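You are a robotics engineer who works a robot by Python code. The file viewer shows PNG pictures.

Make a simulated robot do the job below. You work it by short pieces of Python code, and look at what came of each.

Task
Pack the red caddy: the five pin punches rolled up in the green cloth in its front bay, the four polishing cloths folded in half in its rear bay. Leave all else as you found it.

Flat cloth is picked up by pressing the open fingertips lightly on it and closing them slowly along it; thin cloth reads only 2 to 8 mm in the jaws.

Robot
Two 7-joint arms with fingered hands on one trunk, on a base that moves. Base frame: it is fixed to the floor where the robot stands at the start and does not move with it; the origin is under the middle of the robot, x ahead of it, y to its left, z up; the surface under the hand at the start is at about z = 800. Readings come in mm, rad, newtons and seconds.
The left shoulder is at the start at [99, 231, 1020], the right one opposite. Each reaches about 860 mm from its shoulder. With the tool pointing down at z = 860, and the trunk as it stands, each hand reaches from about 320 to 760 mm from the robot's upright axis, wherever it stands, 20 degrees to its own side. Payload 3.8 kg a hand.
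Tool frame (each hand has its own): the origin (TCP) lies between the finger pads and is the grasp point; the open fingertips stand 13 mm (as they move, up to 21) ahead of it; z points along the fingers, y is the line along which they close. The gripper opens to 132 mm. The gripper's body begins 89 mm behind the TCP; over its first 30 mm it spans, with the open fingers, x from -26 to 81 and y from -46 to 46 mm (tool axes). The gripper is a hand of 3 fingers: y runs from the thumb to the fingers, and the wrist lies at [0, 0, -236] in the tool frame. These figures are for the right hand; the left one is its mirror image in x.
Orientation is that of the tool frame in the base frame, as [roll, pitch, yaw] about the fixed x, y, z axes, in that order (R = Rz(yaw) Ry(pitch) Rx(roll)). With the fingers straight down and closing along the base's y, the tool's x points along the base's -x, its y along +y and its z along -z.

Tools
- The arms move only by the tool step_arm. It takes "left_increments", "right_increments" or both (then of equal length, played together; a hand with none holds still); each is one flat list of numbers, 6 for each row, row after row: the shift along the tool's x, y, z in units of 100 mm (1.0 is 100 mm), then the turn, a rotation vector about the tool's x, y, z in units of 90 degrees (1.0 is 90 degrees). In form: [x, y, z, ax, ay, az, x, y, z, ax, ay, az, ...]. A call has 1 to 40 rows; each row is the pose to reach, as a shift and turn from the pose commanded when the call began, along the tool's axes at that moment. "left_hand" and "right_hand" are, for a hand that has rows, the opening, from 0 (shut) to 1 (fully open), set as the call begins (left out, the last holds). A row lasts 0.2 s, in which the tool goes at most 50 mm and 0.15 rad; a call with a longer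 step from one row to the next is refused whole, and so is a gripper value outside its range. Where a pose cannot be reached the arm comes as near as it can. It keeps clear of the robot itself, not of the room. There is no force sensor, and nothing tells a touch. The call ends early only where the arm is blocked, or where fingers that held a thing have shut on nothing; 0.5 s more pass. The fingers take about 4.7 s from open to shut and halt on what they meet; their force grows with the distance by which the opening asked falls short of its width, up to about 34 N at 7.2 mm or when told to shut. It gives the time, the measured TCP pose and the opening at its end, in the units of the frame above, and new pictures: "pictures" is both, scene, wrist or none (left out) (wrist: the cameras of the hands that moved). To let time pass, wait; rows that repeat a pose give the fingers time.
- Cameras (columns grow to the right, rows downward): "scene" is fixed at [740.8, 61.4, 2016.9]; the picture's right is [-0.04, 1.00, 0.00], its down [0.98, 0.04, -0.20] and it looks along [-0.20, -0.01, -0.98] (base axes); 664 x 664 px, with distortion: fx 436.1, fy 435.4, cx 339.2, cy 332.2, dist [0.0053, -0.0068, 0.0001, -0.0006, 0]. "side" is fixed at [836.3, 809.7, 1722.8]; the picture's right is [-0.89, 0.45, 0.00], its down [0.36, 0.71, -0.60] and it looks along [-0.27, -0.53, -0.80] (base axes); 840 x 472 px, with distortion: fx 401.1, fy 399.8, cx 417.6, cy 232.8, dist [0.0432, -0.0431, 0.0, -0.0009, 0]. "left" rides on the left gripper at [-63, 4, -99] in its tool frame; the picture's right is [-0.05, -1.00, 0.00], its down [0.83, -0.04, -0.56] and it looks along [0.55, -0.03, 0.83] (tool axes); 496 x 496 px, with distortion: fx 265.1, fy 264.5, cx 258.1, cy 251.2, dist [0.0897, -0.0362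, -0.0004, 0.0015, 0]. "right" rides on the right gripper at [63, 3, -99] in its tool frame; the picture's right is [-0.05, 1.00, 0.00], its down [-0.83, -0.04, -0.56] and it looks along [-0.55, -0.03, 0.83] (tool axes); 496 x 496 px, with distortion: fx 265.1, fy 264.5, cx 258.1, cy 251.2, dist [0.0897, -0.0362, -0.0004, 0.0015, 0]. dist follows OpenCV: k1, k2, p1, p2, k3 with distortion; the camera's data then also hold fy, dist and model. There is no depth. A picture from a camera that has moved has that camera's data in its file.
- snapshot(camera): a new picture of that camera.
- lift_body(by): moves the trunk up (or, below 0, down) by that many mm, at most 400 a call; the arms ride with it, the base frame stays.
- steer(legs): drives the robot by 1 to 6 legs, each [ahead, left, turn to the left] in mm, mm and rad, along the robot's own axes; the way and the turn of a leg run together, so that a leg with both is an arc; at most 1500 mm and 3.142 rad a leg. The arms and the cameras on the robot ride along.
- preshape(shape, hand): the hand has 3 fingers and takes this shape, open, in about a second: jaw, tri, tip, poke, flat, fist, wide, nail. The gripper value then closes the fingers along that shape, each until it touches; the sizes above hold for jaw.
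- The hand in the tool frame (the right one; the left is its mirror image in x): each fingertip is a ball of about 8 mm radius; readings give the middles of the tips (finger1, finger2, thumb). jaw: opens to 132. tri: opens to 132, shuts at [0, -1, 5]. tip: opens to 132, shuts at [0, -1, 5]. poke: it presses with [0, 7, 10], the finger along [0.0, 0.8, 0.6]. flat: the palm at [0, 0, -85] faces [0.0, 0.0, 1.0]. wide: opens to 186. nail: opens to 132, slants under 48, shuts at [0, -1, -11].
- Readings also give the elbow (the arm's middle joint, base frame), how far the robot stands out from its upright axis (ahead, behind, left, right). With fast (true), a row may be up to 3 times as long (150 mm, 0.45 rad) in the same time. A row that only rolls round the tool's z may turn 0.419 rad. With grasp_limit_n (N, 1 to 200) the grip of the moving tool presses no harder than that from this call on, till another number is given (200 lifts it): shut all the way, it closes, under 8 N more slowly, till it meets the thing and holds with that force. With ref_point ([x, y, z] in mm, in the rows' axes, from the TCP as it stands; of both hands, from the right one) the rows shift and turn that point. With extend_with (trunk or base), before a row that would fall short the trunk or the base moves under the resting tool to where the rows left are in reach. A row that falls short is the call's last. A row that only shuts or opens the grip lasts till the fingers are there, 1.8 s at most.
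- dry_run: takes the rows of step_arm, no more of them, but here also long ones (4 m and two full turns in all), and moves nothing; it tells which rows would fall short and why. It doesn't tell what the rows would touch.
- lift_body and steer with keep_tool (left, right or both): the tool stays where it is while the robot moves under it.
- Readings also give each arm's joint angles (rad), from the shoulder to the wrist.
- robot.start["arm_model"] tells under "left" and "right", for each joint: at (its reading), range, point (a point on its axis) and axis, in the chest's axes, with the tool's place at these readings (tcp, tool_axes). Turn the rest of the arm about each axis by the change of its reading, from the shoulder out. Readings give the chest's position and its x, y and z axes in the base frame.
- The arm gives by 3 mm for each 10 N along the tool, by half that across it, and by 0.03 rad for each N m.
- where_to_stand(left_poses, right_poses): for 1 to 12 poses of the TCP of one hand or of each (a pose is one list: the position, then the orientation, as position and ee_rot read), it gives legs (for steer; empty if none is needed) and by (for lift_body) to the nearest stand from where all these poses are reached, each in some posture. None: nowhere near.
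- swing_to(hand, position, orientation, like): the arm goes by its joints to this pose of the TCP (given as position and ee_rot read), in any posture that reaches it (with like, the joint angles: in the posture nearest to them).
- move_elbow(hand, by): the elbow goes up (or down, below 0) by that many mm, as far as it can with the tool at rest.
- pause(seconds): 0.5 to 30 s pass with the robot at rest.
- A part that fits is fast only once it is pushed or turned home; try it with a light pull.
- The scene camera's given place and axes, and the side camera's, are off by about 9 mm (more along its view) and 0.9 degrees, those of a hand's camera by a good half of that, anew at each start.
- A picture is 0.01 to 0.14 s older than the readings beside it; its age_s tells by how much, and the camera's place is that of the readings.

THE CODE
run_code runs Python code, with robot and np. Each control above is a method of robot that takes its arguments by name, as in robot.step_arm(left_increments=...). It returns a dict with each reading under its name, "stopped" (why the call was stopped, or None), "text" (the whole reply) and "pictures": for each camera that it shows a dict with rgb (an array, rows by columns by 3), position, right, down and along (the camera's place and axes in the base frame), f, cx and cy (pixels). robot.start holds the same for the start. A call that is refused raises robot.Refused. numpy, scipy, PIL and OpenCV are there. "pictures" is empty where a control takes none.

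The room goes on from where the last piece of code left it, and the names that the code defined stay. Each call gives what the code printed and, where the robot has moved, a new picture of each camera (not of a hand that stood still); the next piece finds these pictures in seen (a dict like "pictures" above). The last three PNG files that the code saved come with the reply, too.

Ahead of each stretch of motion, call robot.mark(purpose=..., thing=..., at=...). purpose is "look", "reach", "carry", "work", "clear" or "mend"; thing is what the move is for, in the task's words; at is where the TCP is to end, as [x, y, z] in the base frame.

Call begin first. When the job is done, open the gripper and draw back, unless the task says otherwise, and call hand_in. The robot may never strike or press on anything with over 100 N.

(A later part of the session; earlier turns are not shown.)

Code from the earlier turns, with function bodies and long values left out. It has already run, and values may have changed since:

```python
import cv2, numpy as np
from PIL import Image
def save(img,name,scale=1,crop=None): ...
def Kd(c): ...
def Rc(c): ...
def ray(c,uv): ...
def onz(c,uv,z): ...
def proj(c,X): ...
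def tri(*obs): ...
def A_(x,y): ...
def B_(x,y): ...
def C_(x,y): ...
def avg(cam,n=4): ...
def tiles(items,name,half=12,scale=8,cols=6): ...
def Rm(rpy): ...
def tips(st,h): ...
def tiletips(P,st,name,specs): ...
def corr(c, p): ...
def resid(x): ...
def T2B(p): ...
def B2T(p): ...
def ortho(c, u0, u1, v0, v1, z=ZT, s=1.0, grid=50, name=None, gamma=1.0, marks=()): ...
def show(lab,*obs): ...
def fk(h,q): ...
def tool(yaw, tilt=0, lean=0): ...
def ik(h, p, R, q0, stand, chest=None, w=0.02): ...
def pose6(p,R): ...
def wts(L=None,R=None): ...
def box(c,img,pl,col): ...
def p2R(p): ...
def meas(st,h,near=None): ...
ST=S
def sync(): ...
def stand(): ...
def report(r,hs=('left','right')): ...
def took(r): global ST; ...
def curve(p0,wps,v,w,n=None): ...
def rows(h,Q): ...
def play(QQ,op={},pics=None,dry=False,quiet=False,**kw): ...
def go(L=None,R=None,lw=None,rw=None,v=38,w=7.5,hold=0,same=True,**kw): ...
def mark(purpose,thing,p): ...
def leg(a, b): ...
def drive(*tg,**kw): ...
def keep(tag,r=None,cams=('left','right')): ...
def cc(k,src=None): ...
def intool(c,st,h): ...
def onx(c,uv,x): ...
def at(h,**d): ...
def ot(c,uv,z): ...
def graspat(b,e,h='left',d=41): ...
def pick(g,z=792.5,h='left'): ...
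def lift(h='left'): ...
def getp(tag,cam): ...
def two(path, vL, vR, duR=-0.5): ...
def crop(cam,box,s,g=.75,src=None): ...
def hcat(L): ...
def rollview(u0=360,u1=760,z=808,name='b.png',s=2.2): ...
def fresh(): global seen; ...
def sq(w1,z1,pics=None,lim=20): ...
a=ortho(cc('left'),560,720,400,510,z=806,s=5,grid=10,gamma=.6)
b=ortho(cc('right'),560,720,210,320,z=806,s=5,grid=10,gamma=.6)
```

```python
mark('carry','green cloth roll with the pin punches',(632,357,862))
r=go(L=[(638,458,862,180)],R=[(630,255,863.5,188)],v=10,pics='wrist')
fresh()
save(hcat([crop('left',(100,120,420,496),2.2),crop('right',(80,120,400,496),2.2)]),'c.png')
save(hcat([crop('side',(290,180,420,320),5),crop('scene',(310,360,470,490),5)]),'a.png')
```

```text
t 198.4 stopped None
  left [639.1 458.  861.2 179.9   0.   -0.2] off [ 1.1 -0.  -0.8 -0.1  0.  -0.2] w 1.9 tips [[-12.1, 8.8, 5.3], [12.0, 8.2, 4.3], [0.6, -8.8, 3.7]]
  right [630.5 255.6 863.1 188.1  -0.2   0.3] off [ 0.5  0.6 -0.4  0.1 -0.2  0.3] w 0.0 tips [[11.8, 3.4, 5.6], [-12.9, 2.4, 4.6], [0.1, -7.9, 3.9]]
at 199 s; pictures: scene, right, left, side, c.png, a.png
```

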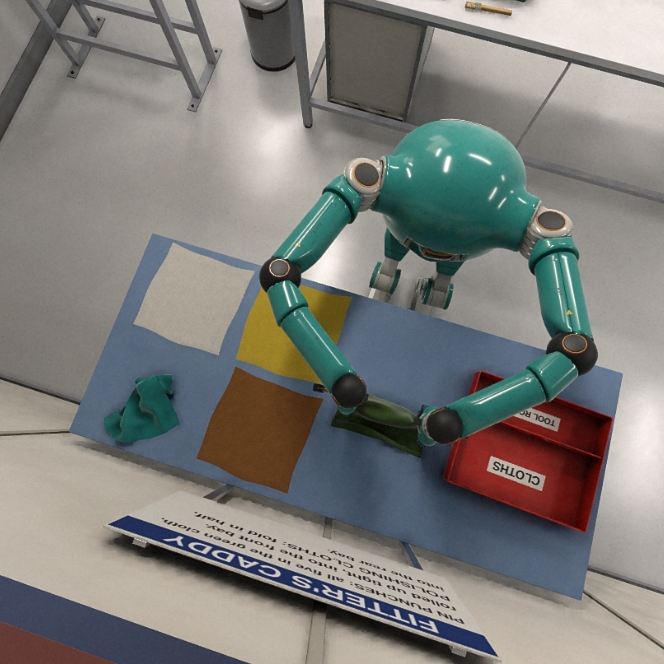

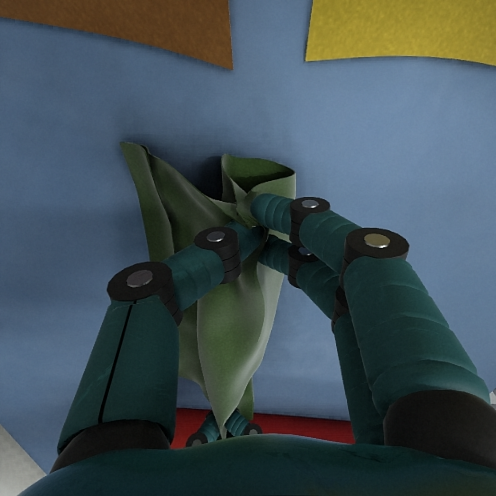

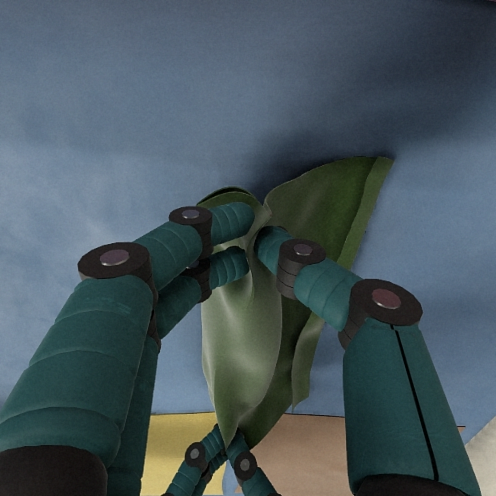

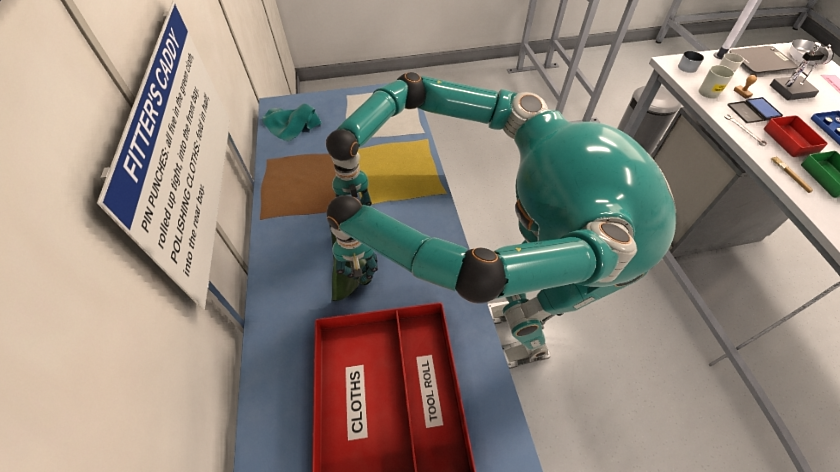

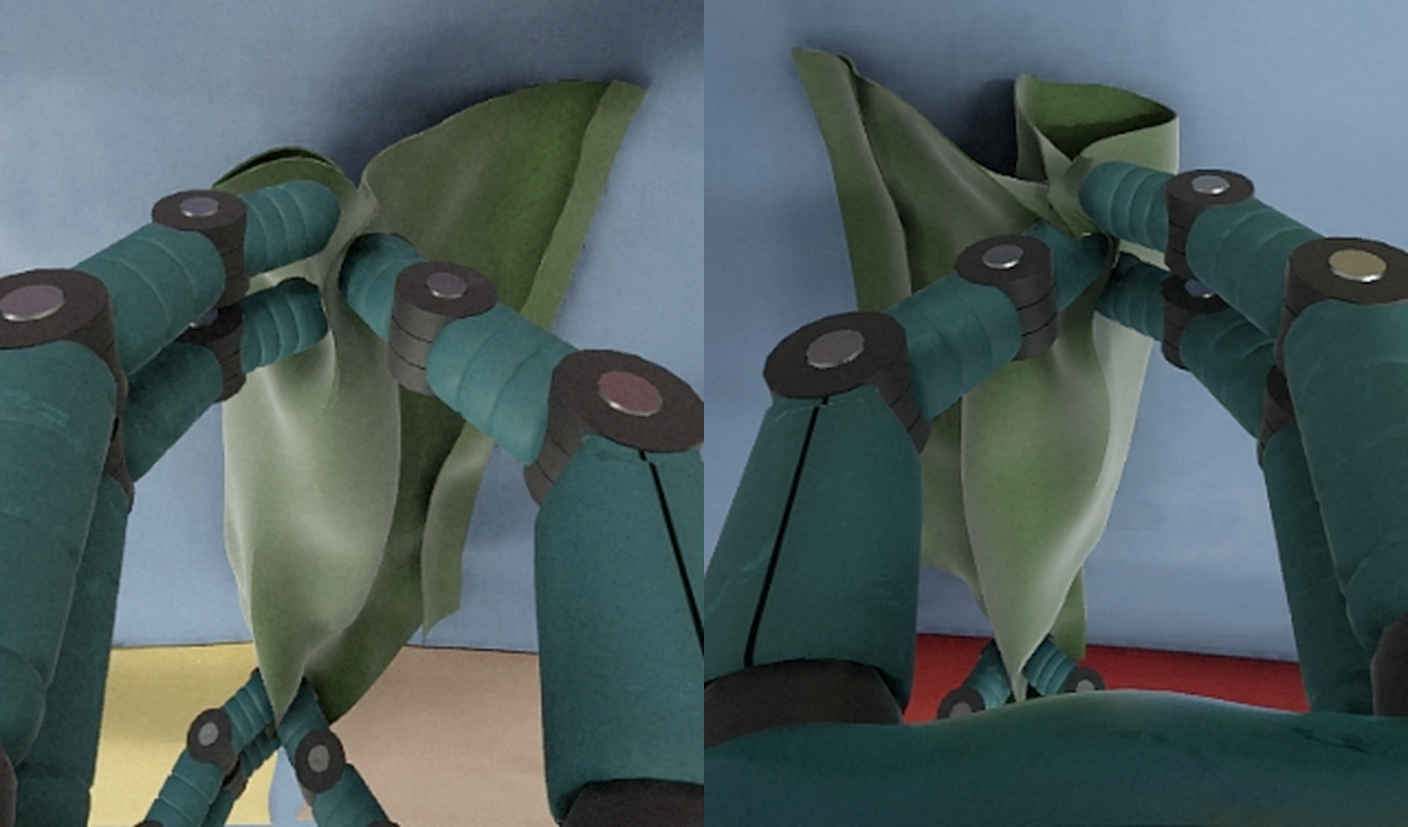

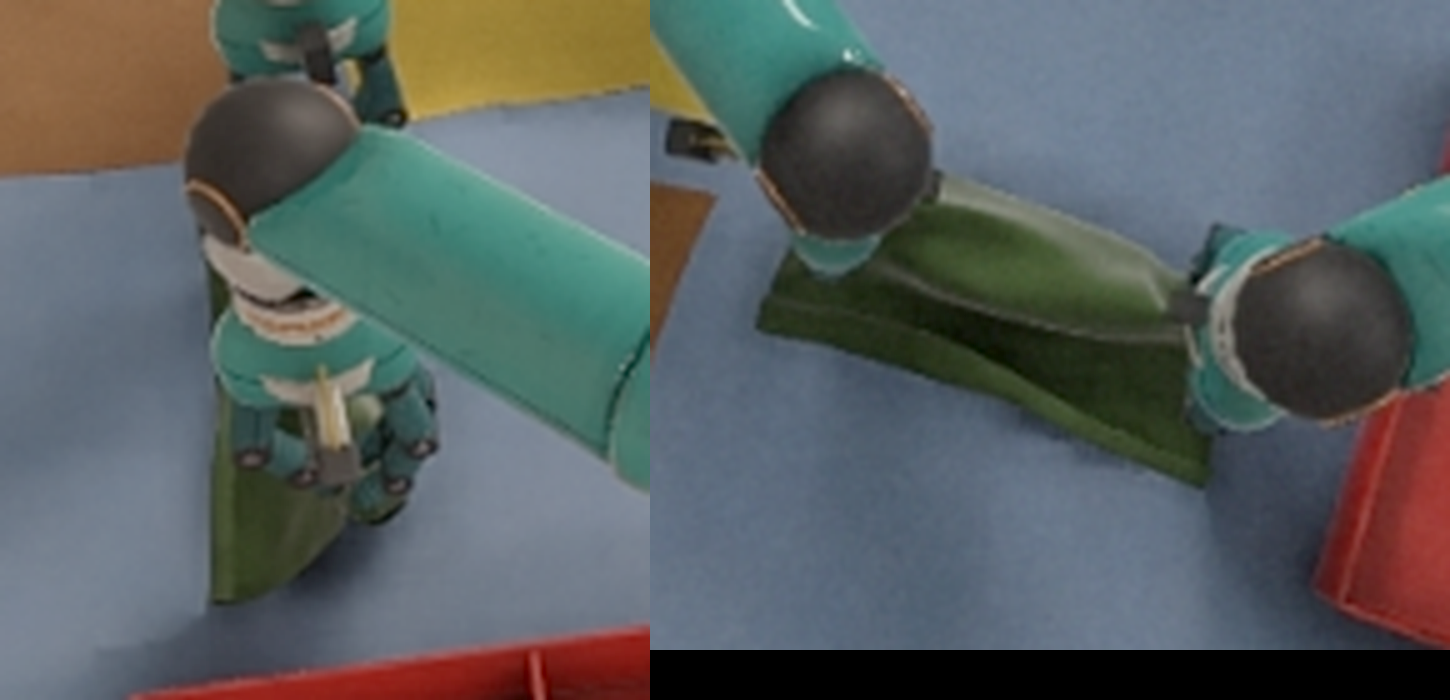

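```python
c=cc('right')
for uv in [(222,155),(255,157),(296,170),(235,187),(250,195),(123,143)]:
    print(uv,[np.round(ot(c,uv,z),0).tolist() for z in (800,815,830,845)])
c=cc('left')
for uv in [(200,203),(228,187),(250,192),(228,191),(392,157)]:
    print(uv,[np.round(ot(c,uv,z),0).tolist() for z in (800,815,830,845)])
save(hcat([crop('left',(185,165,305,295),6,g=.55),crop('right',(190,135,310,265),6,g=.55)]),'c.png')
```

```text
(222, 155) [[656.0, 238.0, 800.0], [654.0, 234.0, 815.0], [652.0, 230.0, 830.0], [651.0, 226.0, 845.0]]
(255, 157) [[636.0, 237.0, 800.0], [636.0, 233.0, 815.0], [636.0, 229.0, 830.0], [636.0, 225.0, 845.0]]
(296, 170) [[609.0, 242.0, 800.0], [612.0, 238.0, 815.0], [614.0, 234.0, 830.0], [617.0, 229.0, 845.0]]
(235, 187) [[647.0, 257.0, 800.0], [646.0, 251.0, 815.0], [645.0, 246.0, 830.0], [644.0, 240.0, 845.0]]
(250, 195) [[637.0, 261.0, 800.0], [637.0, 255.0, 815.0], [637.0, 249.0, 830.0], [637.0, 243.0, 845.0]]
(123, 143) [[714.0, 237.0, 800.0], [707.0, 233.0, 815.0], [700.0, 229.0, 830.0], [693.0, 225.0, 845.0]]
(200, 203) [[605.0, 451.0, 800.0], [608.0, 458.0, 815.0], [611.0, 465.0, 830.0], [614.0, 471.0, 845.0]]
(228, 187) [[623.0, 463.0, 800.0], [624.0, 468.0, 815.0], [626.0, 474.0, 830.0], [627.0, 480.0, 845.0]]
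(250, 192) [[637.0, 460.0, 800.0], [637.0, 466.0, 815.0], [637.0, 472.0, 830.0], [637.0, 478.0, 845.0]]
(228, 191) [[623.0, 460.0, 800.0], [624.0, 466.0, 815.0], [626.0, 472.0, 830.0], [627.0, 478.0, 845.0]]
(392, 157) [[717.0, 484.0, 800.0], [709.0, 488.0, 815.0], [702.0, 492.0, 830.0], [695.0, 495.0, 845.0]]
at 199 s; pictures: c.png
```

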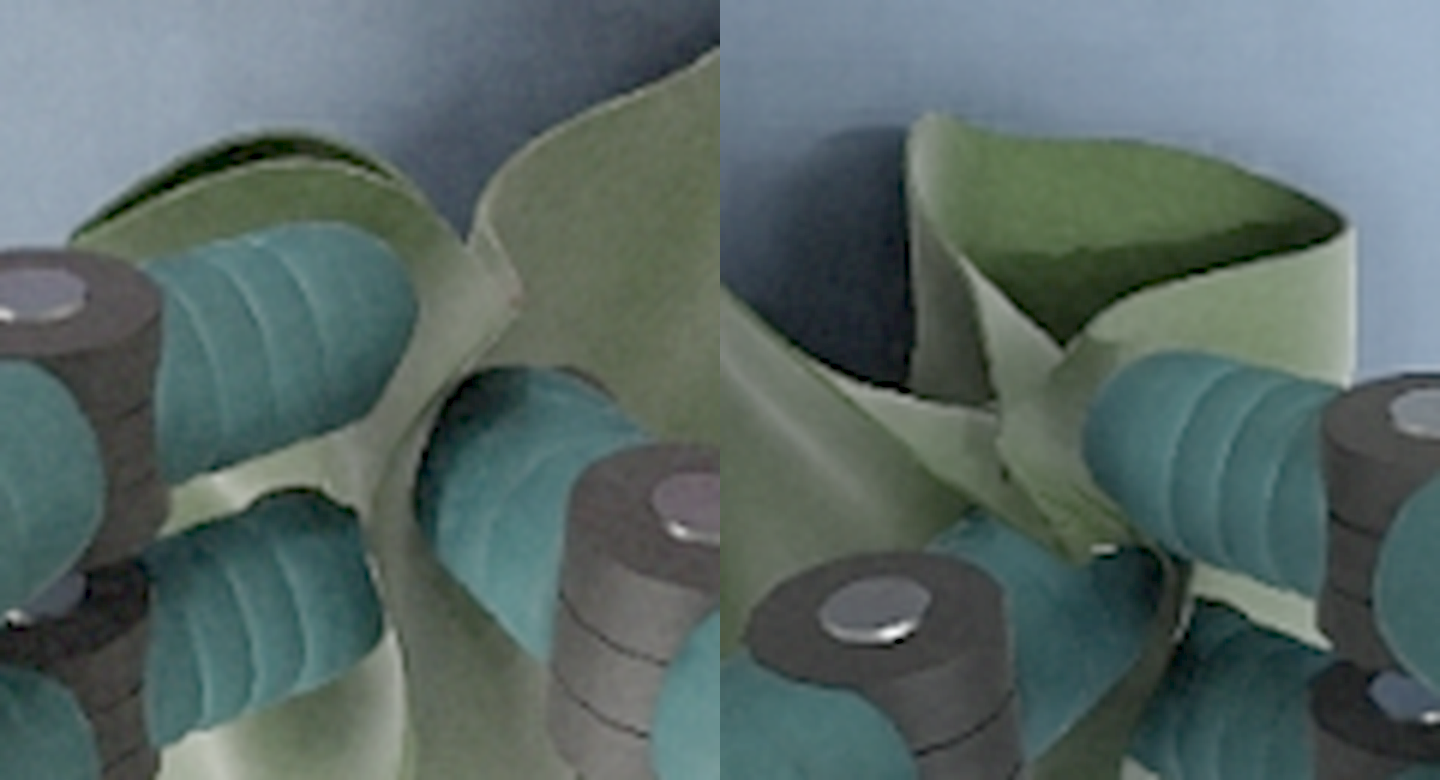

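```python
mark('carry','green cloth roll with the pin punches',(625,357,905))
r=go(L=[(628,457,897,180)],R=[(624,255,908,185)],v=10,pics='wrist')
fresh()
save(hcat([crop('left',(100,120,420,496),2.2),crop('right',(80,120,400,496),2.2)]),'c.png')
save(hcat([crop('side',(290,180,420,320),5),crop('scene',(310,360,470,490),5)]),'a.png')
```

```text
t 200.5 stopped None
  left [629.6 457.1 895.7 179.9   0.   -0.1] off [ 1.6  0.1 -1.3 -0.1  0.  -0.1] w 1.9 tips [[-12.1, 8.8, 5.3], [12.0, 8.2, 4.3], [0.6, -8.8, 3.7]]
  right [624.5 255.3 907.6 185.3  -0.1   0.2] off [ 0.5  0.3 -0.4  0.3 -0.1  0.2] w 0.0 tips [[11.8, 3.4, 5.6], [-12.9, 2.4, 4.6], [0.1, -7.9, 3.9]]
at 201 s; pictures: scene, right, left, side, c.png, a.png
```

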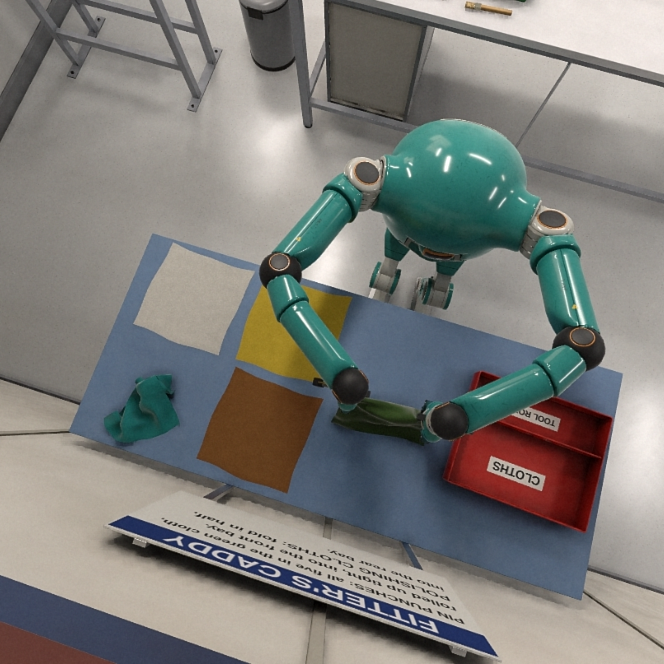

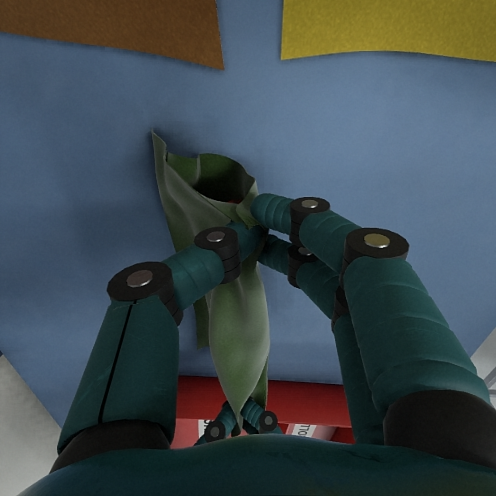

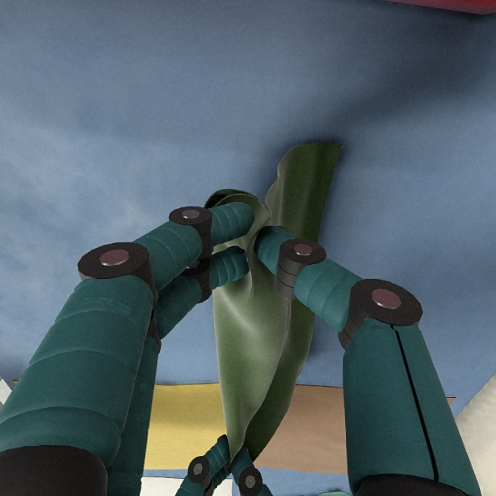

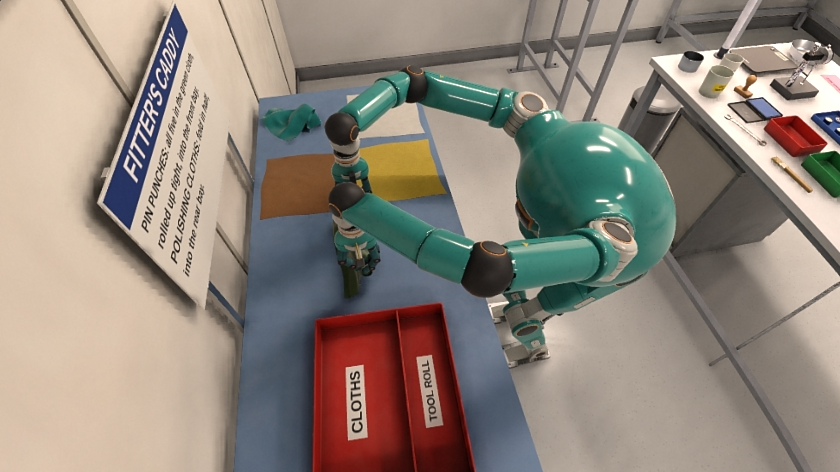

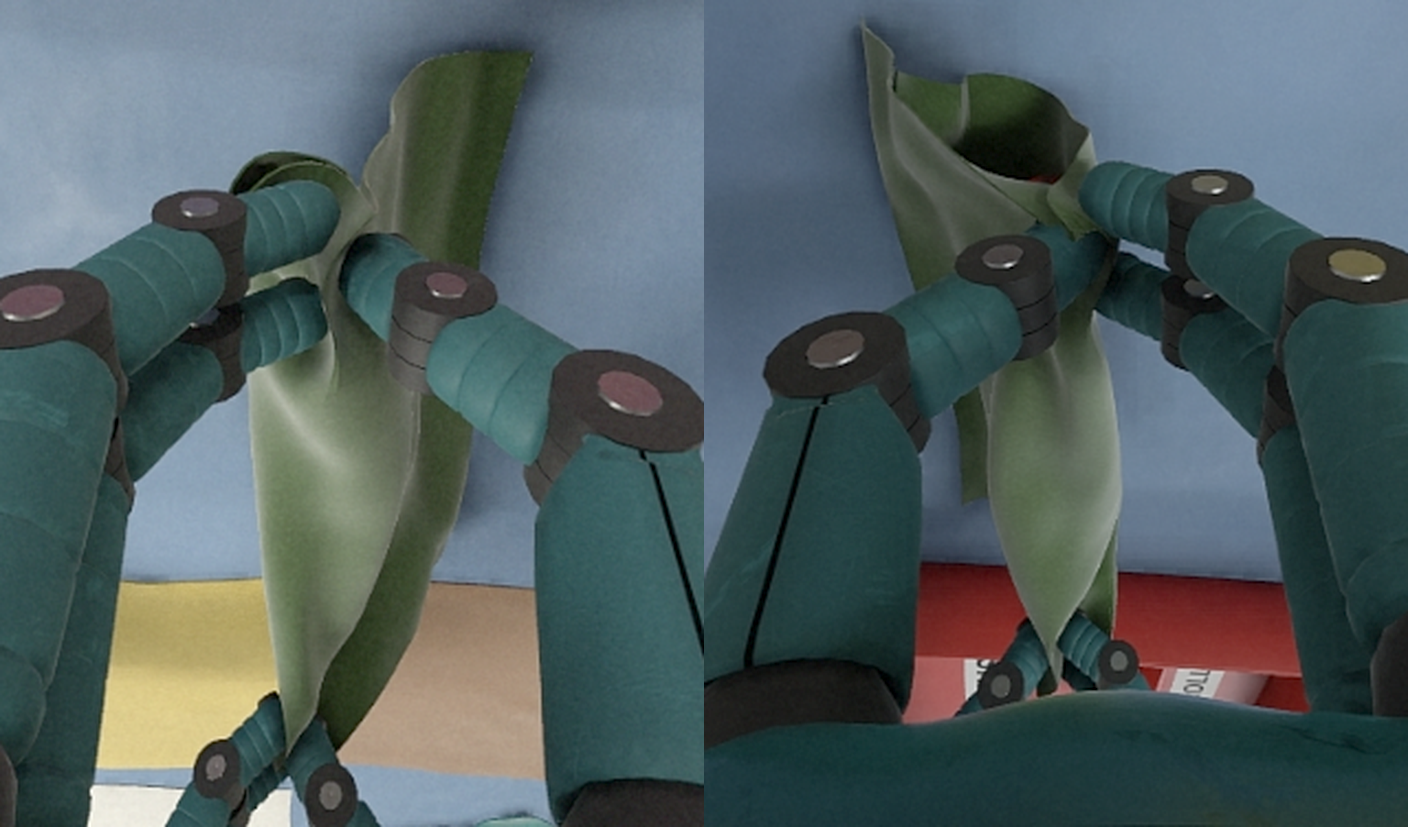

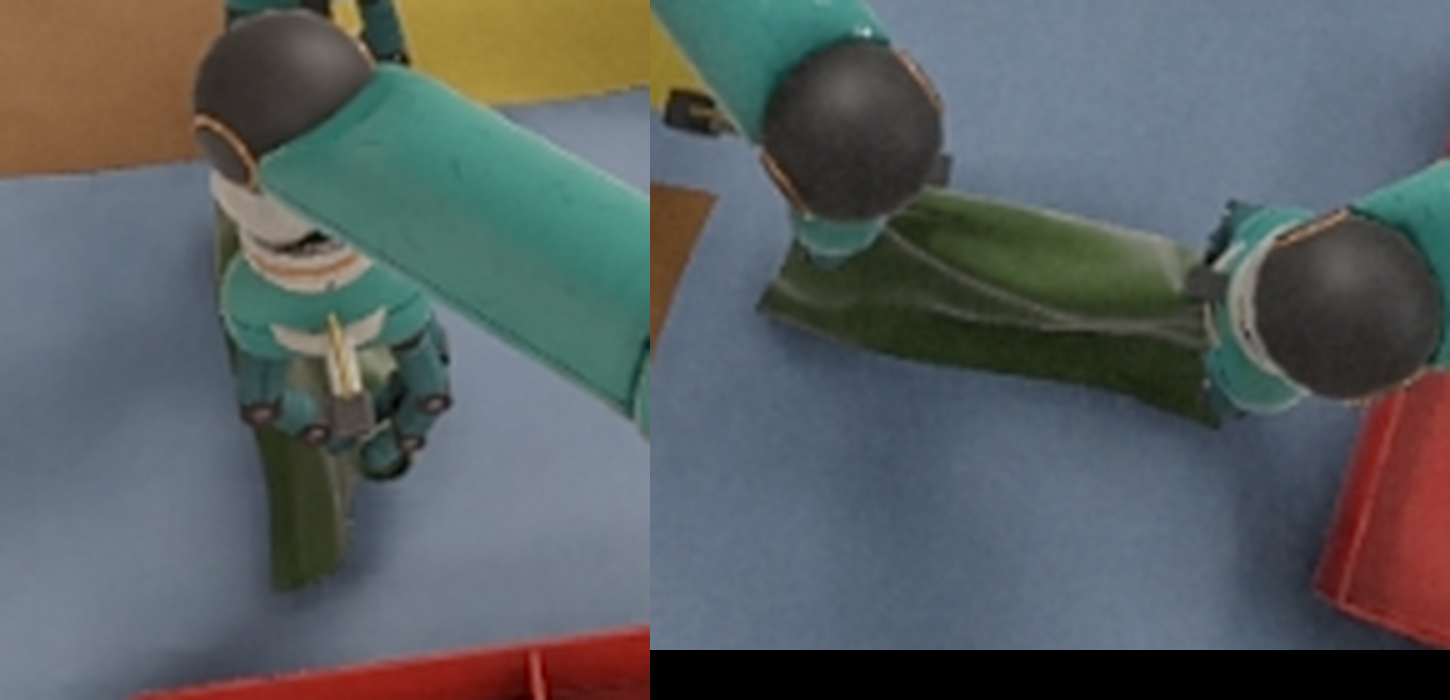

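```python
c=cc('right')
for uv in [(232,202),(200,154),(168,153),(153,130),(240,165),(255,182),(197,178)]:
    print(uv,[np.round(ot(c,uv,z),0).tolist() for z in (800,820,840,860)])
c=cc('left')
for uv in [(205,205),(228,189),(250,194),(341,144),(295,147)]:
    print(uv,[np.round(ot(c,uv,z),0).tolist() for z in (800,830,860,880)])
save(hcat([crop('left',(185,135,350,295),4.8,g=.55),crop('right',(140,115,290,275),4.8,g=.5)]),'c.png')
print(ST['text'])
```

```text
(232, 202) [[647.0, 286.0, 800.0], [645.0, 277.0, 820.0], [644.0, 268.0, 840.0], [642.0, 260.0, 860.0]]
(200, 154) [[671.0, 248.0, 800.0], [667.0, 242.0, 820.0], [663.0, 237.0, 840.0], [659.0, 232.0, 860.0]]
(168, 153) [[695.0, 248.0, 800.0], [689.0, 243.0, 820.0], [682.0, 238.0, 840.0], [676.0, 232.0, 860.0]]
(153, 130) [[703.0, 233.0, 800.0], [696.0, 229.0, 820.0], [689.0, 225.0, 840.0], [682.0, 222.0, 860.0]]
(240, 165) [[640.0, 254.0, 800.0], [639.0, 248.0, 820.0], [638.0, 243.0, 840.0], [637.0, 237.0, 860.0]]
(255, 182) [[628.0, 267.0, 800.0], [628.0, 260.0, 820.0], [628.0, 253.0, 840.0], [628.0, 246.0, 860.0]]
(197, 178) [[675.0, 266.0, 800.0], [671.0, 259.0, 820.0], [666.0, 252.0, 840.0], [662.0, 246.0, 860.0]]
(205, 205) [[592.0, 433.0, 800.0], [597.0, 447.0, 830.0], [603.0, 460.0, 860.0], [607.0, 470.0, 880.0]]
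(228, 189) [[610.0, 447.0, 800.0], [613.0, 459.0, 830.0], [616.0, 470.0, 860.0], [617.0, 478.0, 880.0]]
(250, 194) [[626.0, 444.0, 800.0], [627.0, 456.0, 830.0], [627.0, 468.0, 860.0], [627.0, 476.0, 880.0]]
(341, 144) [[687.0, 482.0, 800.0], [678.0, 488.0, 830.0], [669.0, 494.0, 860.0], [663.0, 499.0, 880.0]]
(295, 147) [[656.0, 479.0, 800.0], [652.0, 486.0, 830.0], [648.0, 492.0, 860.0], [645.0, 497.0, 880.0]]
time: 200.5
left_position: [729.6, 270.3, 895.7]
left_ee_rot: [3.141, -0.002, -1.845]
left_width: 1.9
left_shape: jaw
left_fingertips: [[-12.1, 8.8, 5.3], [12.0, 8.2, 4.3], [0.6, -8.8, 3.7]]
left_joint angles: [2.501, 0.841, -1.758, 1.262, -1.096, 1.489, 0.871]
left_elbow: [582.1, 531.1, 1142.1]
right_position: [670.2, 77.4, 907.6]
right_ee_rot: [-3.14, 0.003, -1.752]
right_width: 0.0
right_shape: jaw
right_fingertips: [[11.8, 3.4, 5.6], [-12.9, 2.4, 4.6], [0.1, -7.9, 3.9]]
right_joint angles: [2.262, 0.909, -1.302, 1.314, 1.765, -1.735, -2.306]
right_elbow: [420.1, -79.1, 1088.9]
left joints allow a turn about the tool's z of: [3.84, -2.443]
right joints allow a turn about the tool's z of: [5.411, -0.698]
trunk travel left (down, up): [-303.0, 179.0]
robot x, y, heading: [123.0, 348.7, -0.275]
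stands out: [660.0, 290.0, 380.0, 400.0]
chest position: [177.1, 334.8, 1004.3]
chest axes: [[0.813, -0.229, -0.5353], [0.2711, 0.9625, -0.0001], [0.5153, -0.1451, 0.8447]]
at 201 s; pictures: c.png
```

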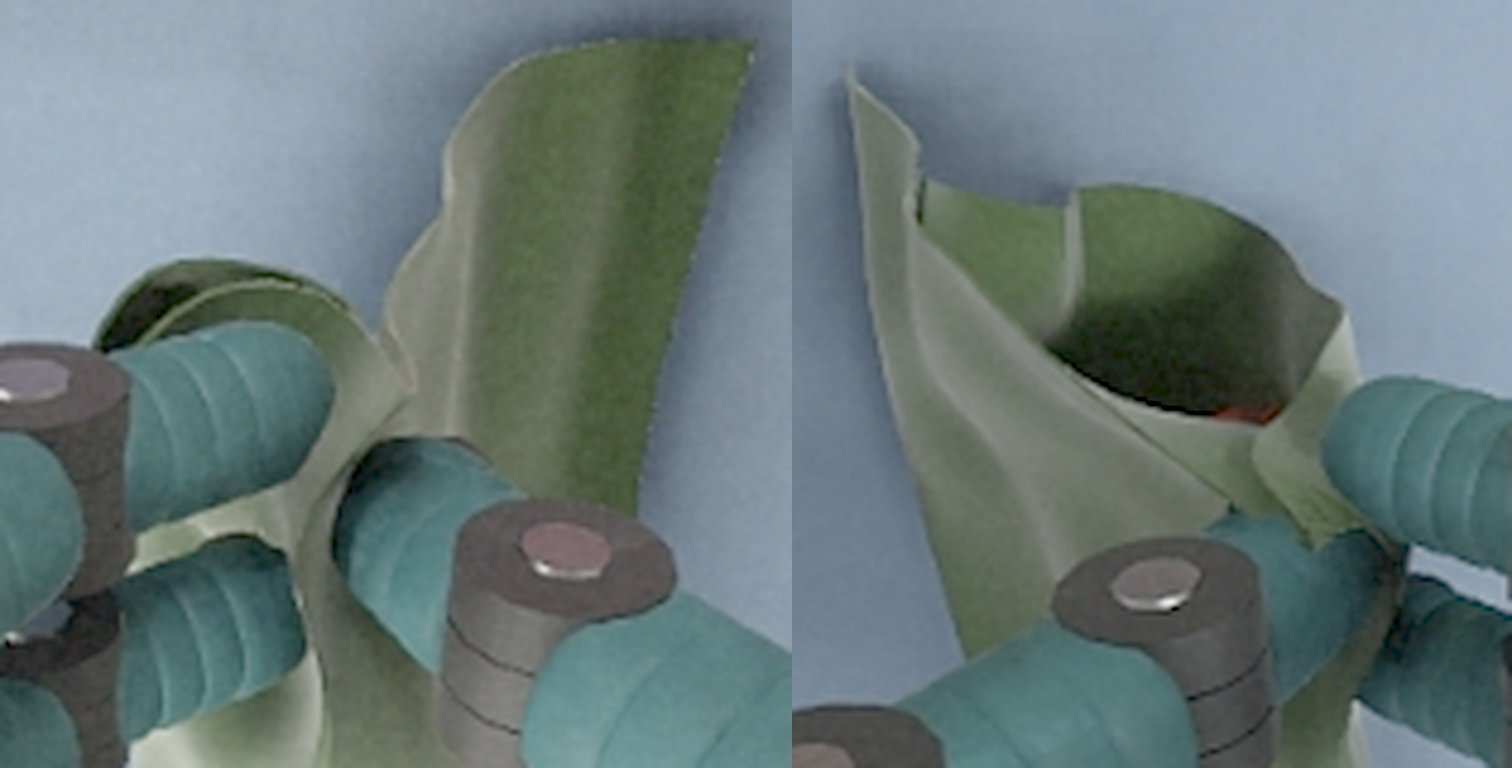

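```python
mark('mend','green cloth roll with the pin punches',(640,357,853))
r=go(L=[(645,457,848,180)],R=[(632,255,856,185)],v=12,pics='wrist')
fresh()
save(hcat([crop('left',(140,90,440,400),2.5),crop('right',(60,90,360,400),2.5)]),'c.png')
save(hcat([crop('side',(290,180,420,320),5),crop('scene',(310,360,470,490),5)]),'a.png')
```

```text
t 202.7 stopped None
  left [646.2 457.2 847.4 179.9  -0.1  -0.2] off [ 1.2  0.2 -0.6 -0.1 -0.1 -0.2] w 1.9 tips [[-12.1, 8.8, 5.3], [12.0, 8.2, 4.3], [0.6, -8.8, 3.7]]
  right [632.4 254.7 856.4 184.9  -0.1   0.1] off [ 0.4 -0.3  0.4 -0.1 -0.1  0.1] w 0.0 tips [[11.8, 3.4, 5.6], [-12.9, 2.4, 4.6], [0.1, -7.9, 3.9]]
at 203 s; pictures: scene, right, left, side, c.png, a.png
```

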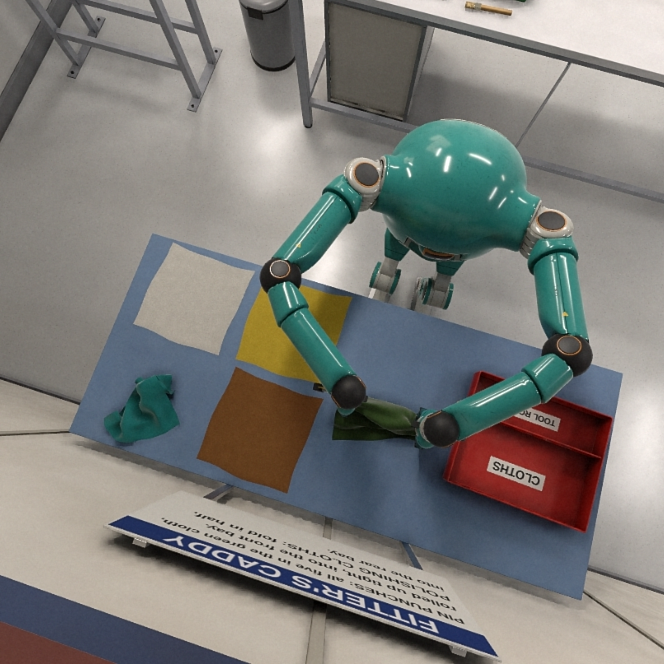

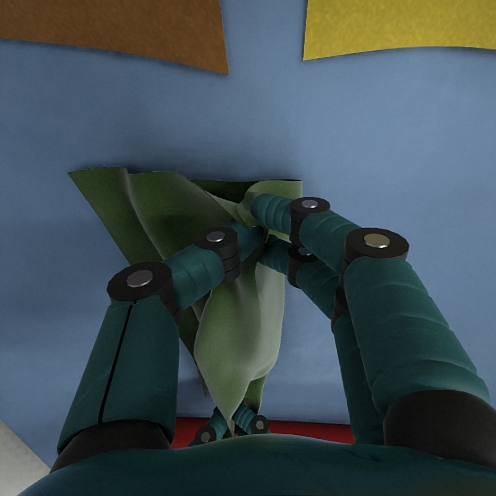

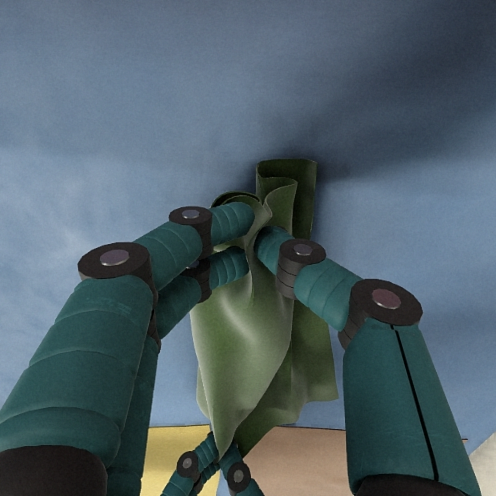

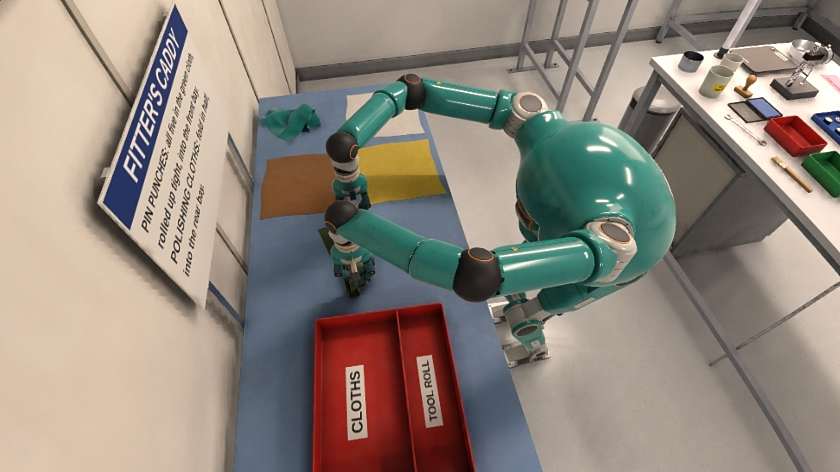

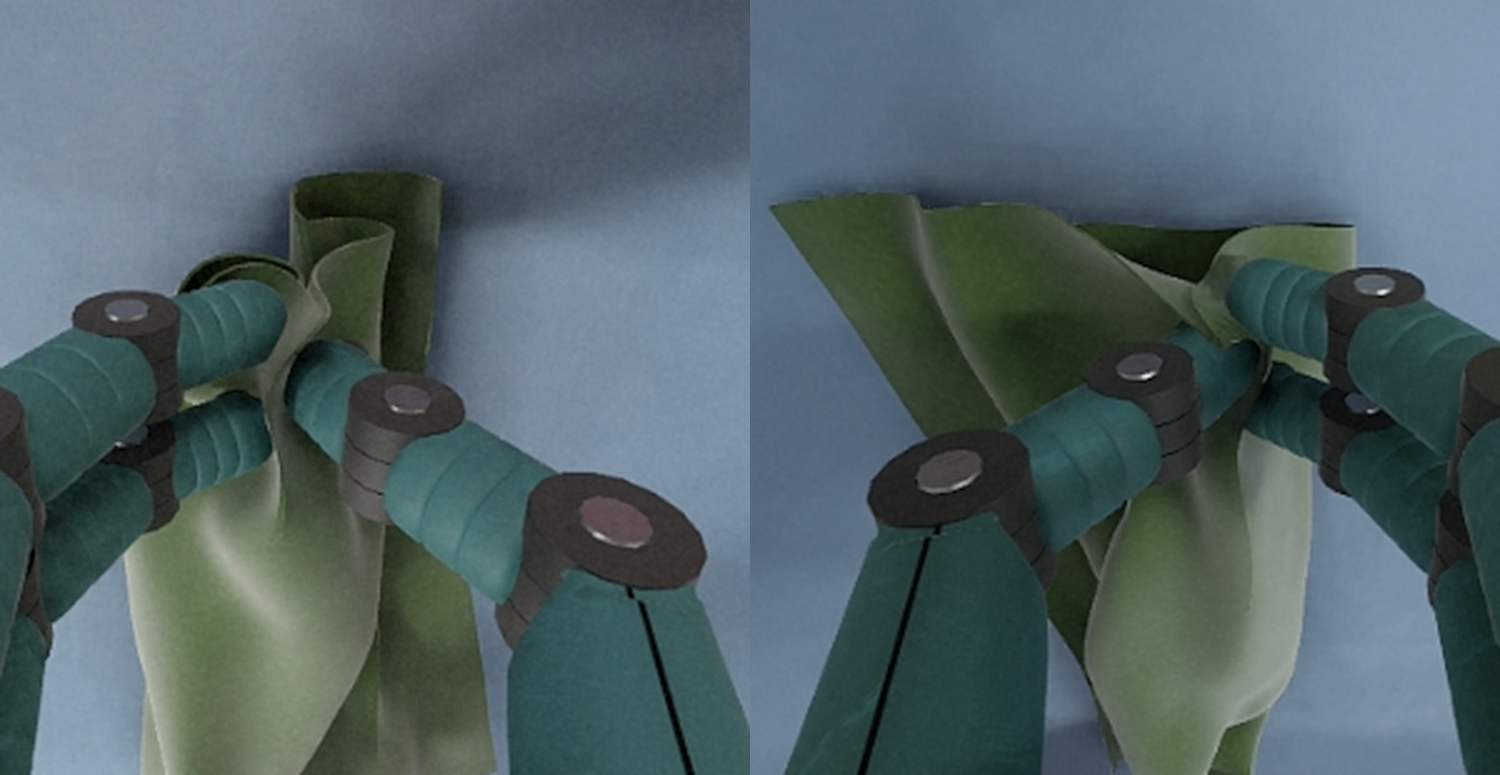

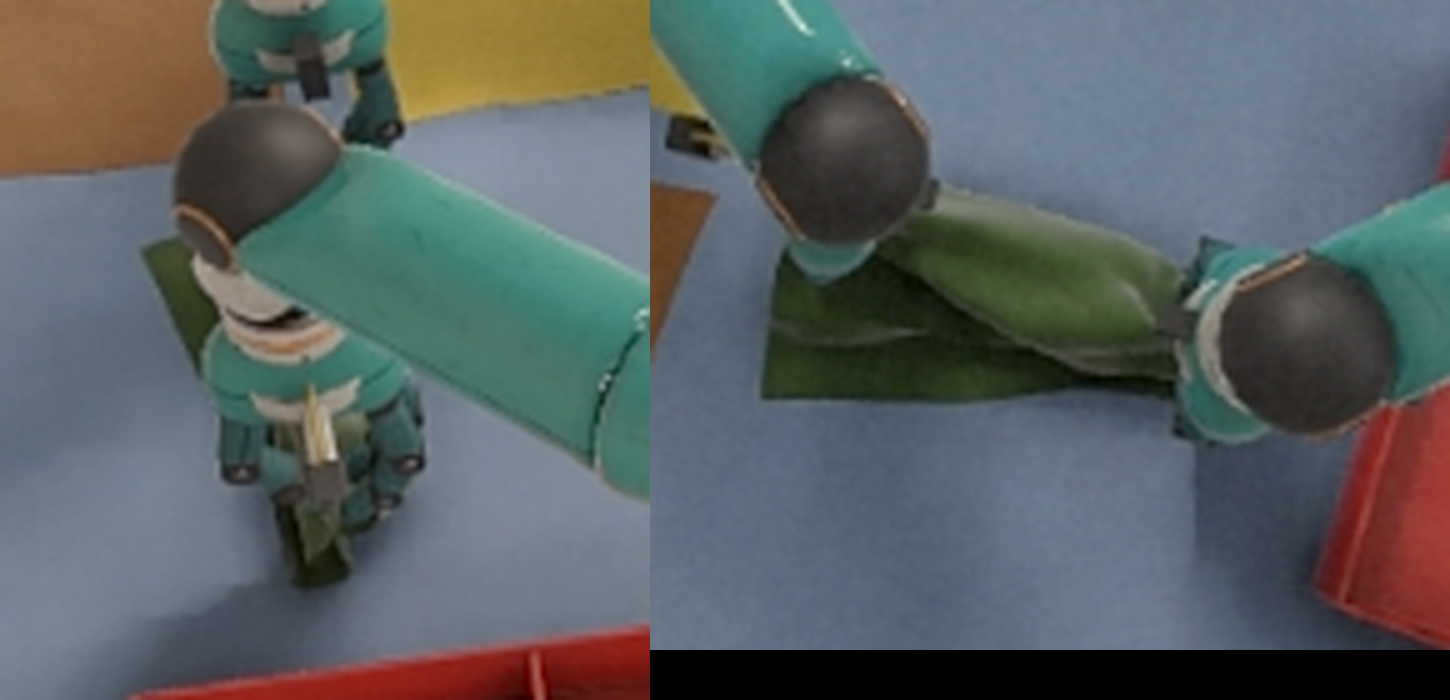

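```python
c=cc('right')
for uv in [(302,180),(260,181),(220,181),(190,179),(69,172),(125,168),(170,171)]:
    print(uv,[np.round(ot(c,uv,z),0).tolist() for z in (801,815,830,845)])
rollview(560,780,z=815)
save(hcat([crop('right',(50,140,330,260),5,g=.45)]),'c.png')
```

```text
(302, 180) [[607.0, 246.0, 801.0], [610.0, 242.0, 815.0], [612.0, 237.0, 830.0], [615.0, 232.0, 845.0]]
(260, 181) [[633.0, 248.0, 801.0], [633.0, 243.0, 815.0], [633.0, 238.0, 830.0], [634.0, 233.0, 845.0]]
(220, 181) [[657.0, 249.0, 801.0], [655.0, 244.0, 815.0], [653.0, 238.0, 830.0], [651.0, 233.0, 845.0]]
(190, 179) [[676.0, 248.0, 801.0], [672.0, 243.0, 815.0], [668.0, 238.0, 830.0], [664.0, 233.0, 845.0]]
(69, 172) [[746.0, 248.0, 801.0], [736.0, 243.0, 815.0], [726.0, 238.0, 830.0], [715.0, 232.0, 845.0]]
(125, 168) [[713.0, 243.0, 801.0], [706.0, 239.0, 815.0], [699.0, 234.0, 830.0], [692.0, 230.0, 845.0]]
(170, 171) [[687.0, 244.0, 801.0], [682.0, 239.0, 815.0], [678.0, 235.0, 830.0], [673.0, 230.0, 845.0]]
at 203 s; pictures: b.png, c.png
```

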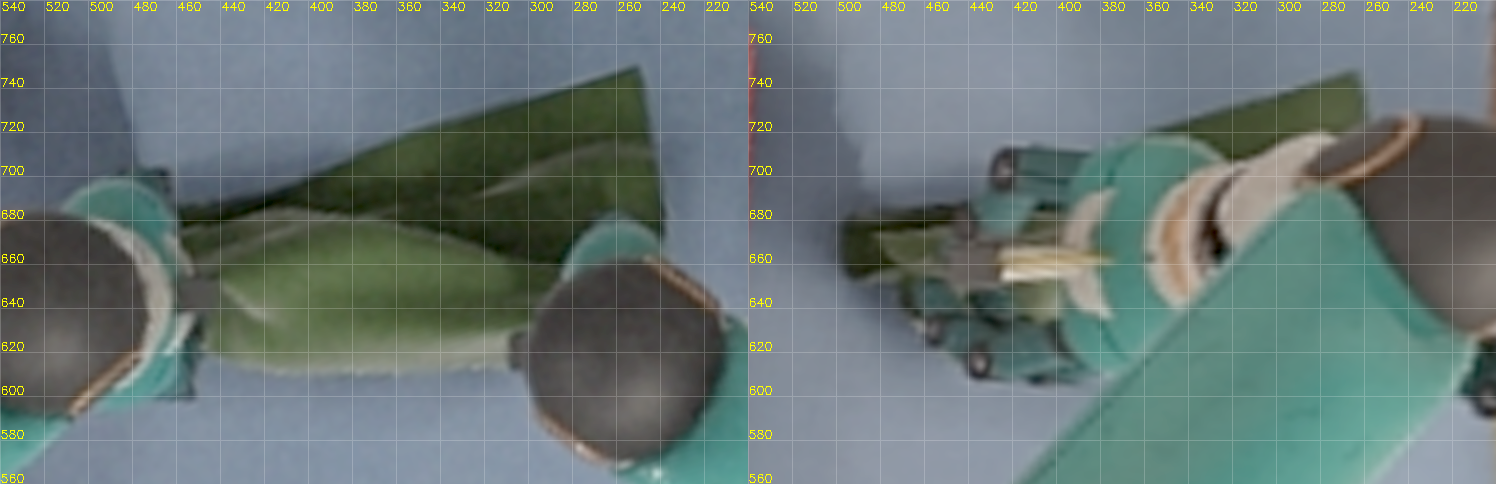

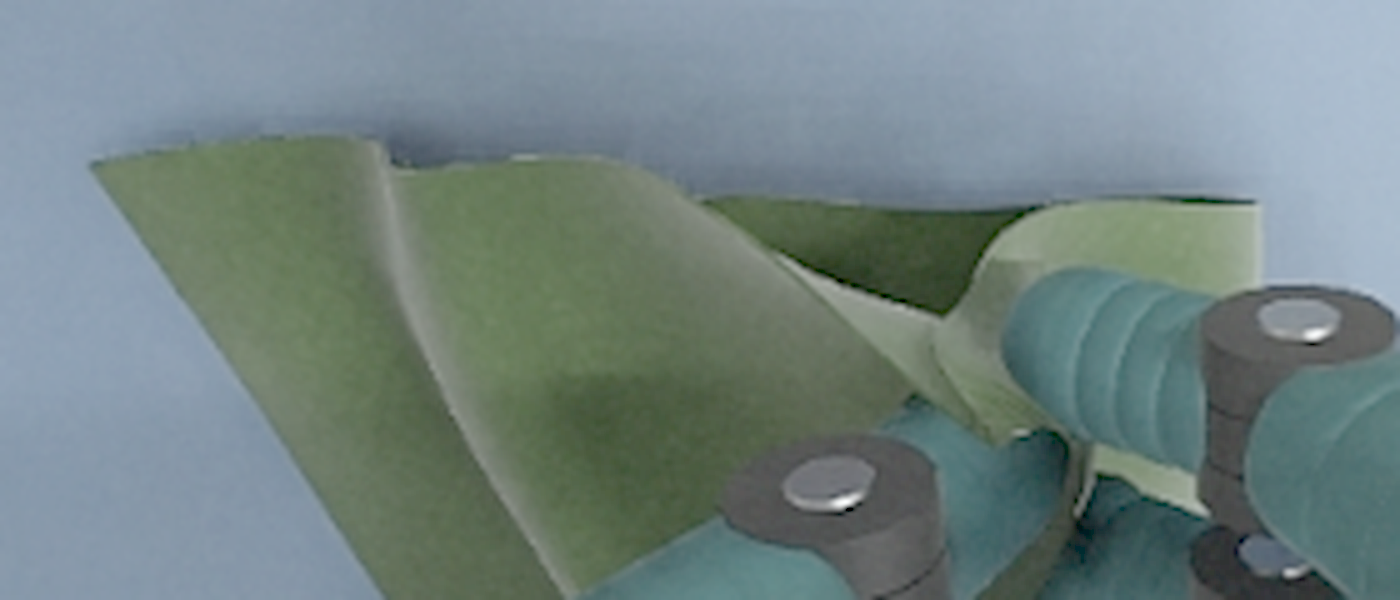

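```python
mark('mend','green cloth roll with the pin punches',(670,261,814))
r=go(R=[(652,257,830,188),(652,257,814,190)],v=12,hold=0,quiet=True)
d=np.array([np.cos(np.radians(10)),np.sin(np.radians(10))])
Q=np.array([at('right',du=d[0]*18*k,dv=d[1]*18*k) for k in np.linspace(1/6,1,6)])
r=play({'right':Q},{'right':36},pics='wrist')
fresh()
save(hcat([crop('right',(20,120,360,330),4,g=.5)]),'c.png')
rollview(560,820,z=812)
```

```text
t 206.1 stopped None
  right [670.  260.1 813.8 189.7  -0.    0.1] off [ 0.3 -0.1 -0.2 -0.3 -0.   0.1] w 18.3 tips [[12.4, 8.1, 1.4], [-11.9, 10.0, 1.1], [-0.2, -6.1, -2.2]]
at 207 s; pictures: scene, right, side, c.png, b.png
```

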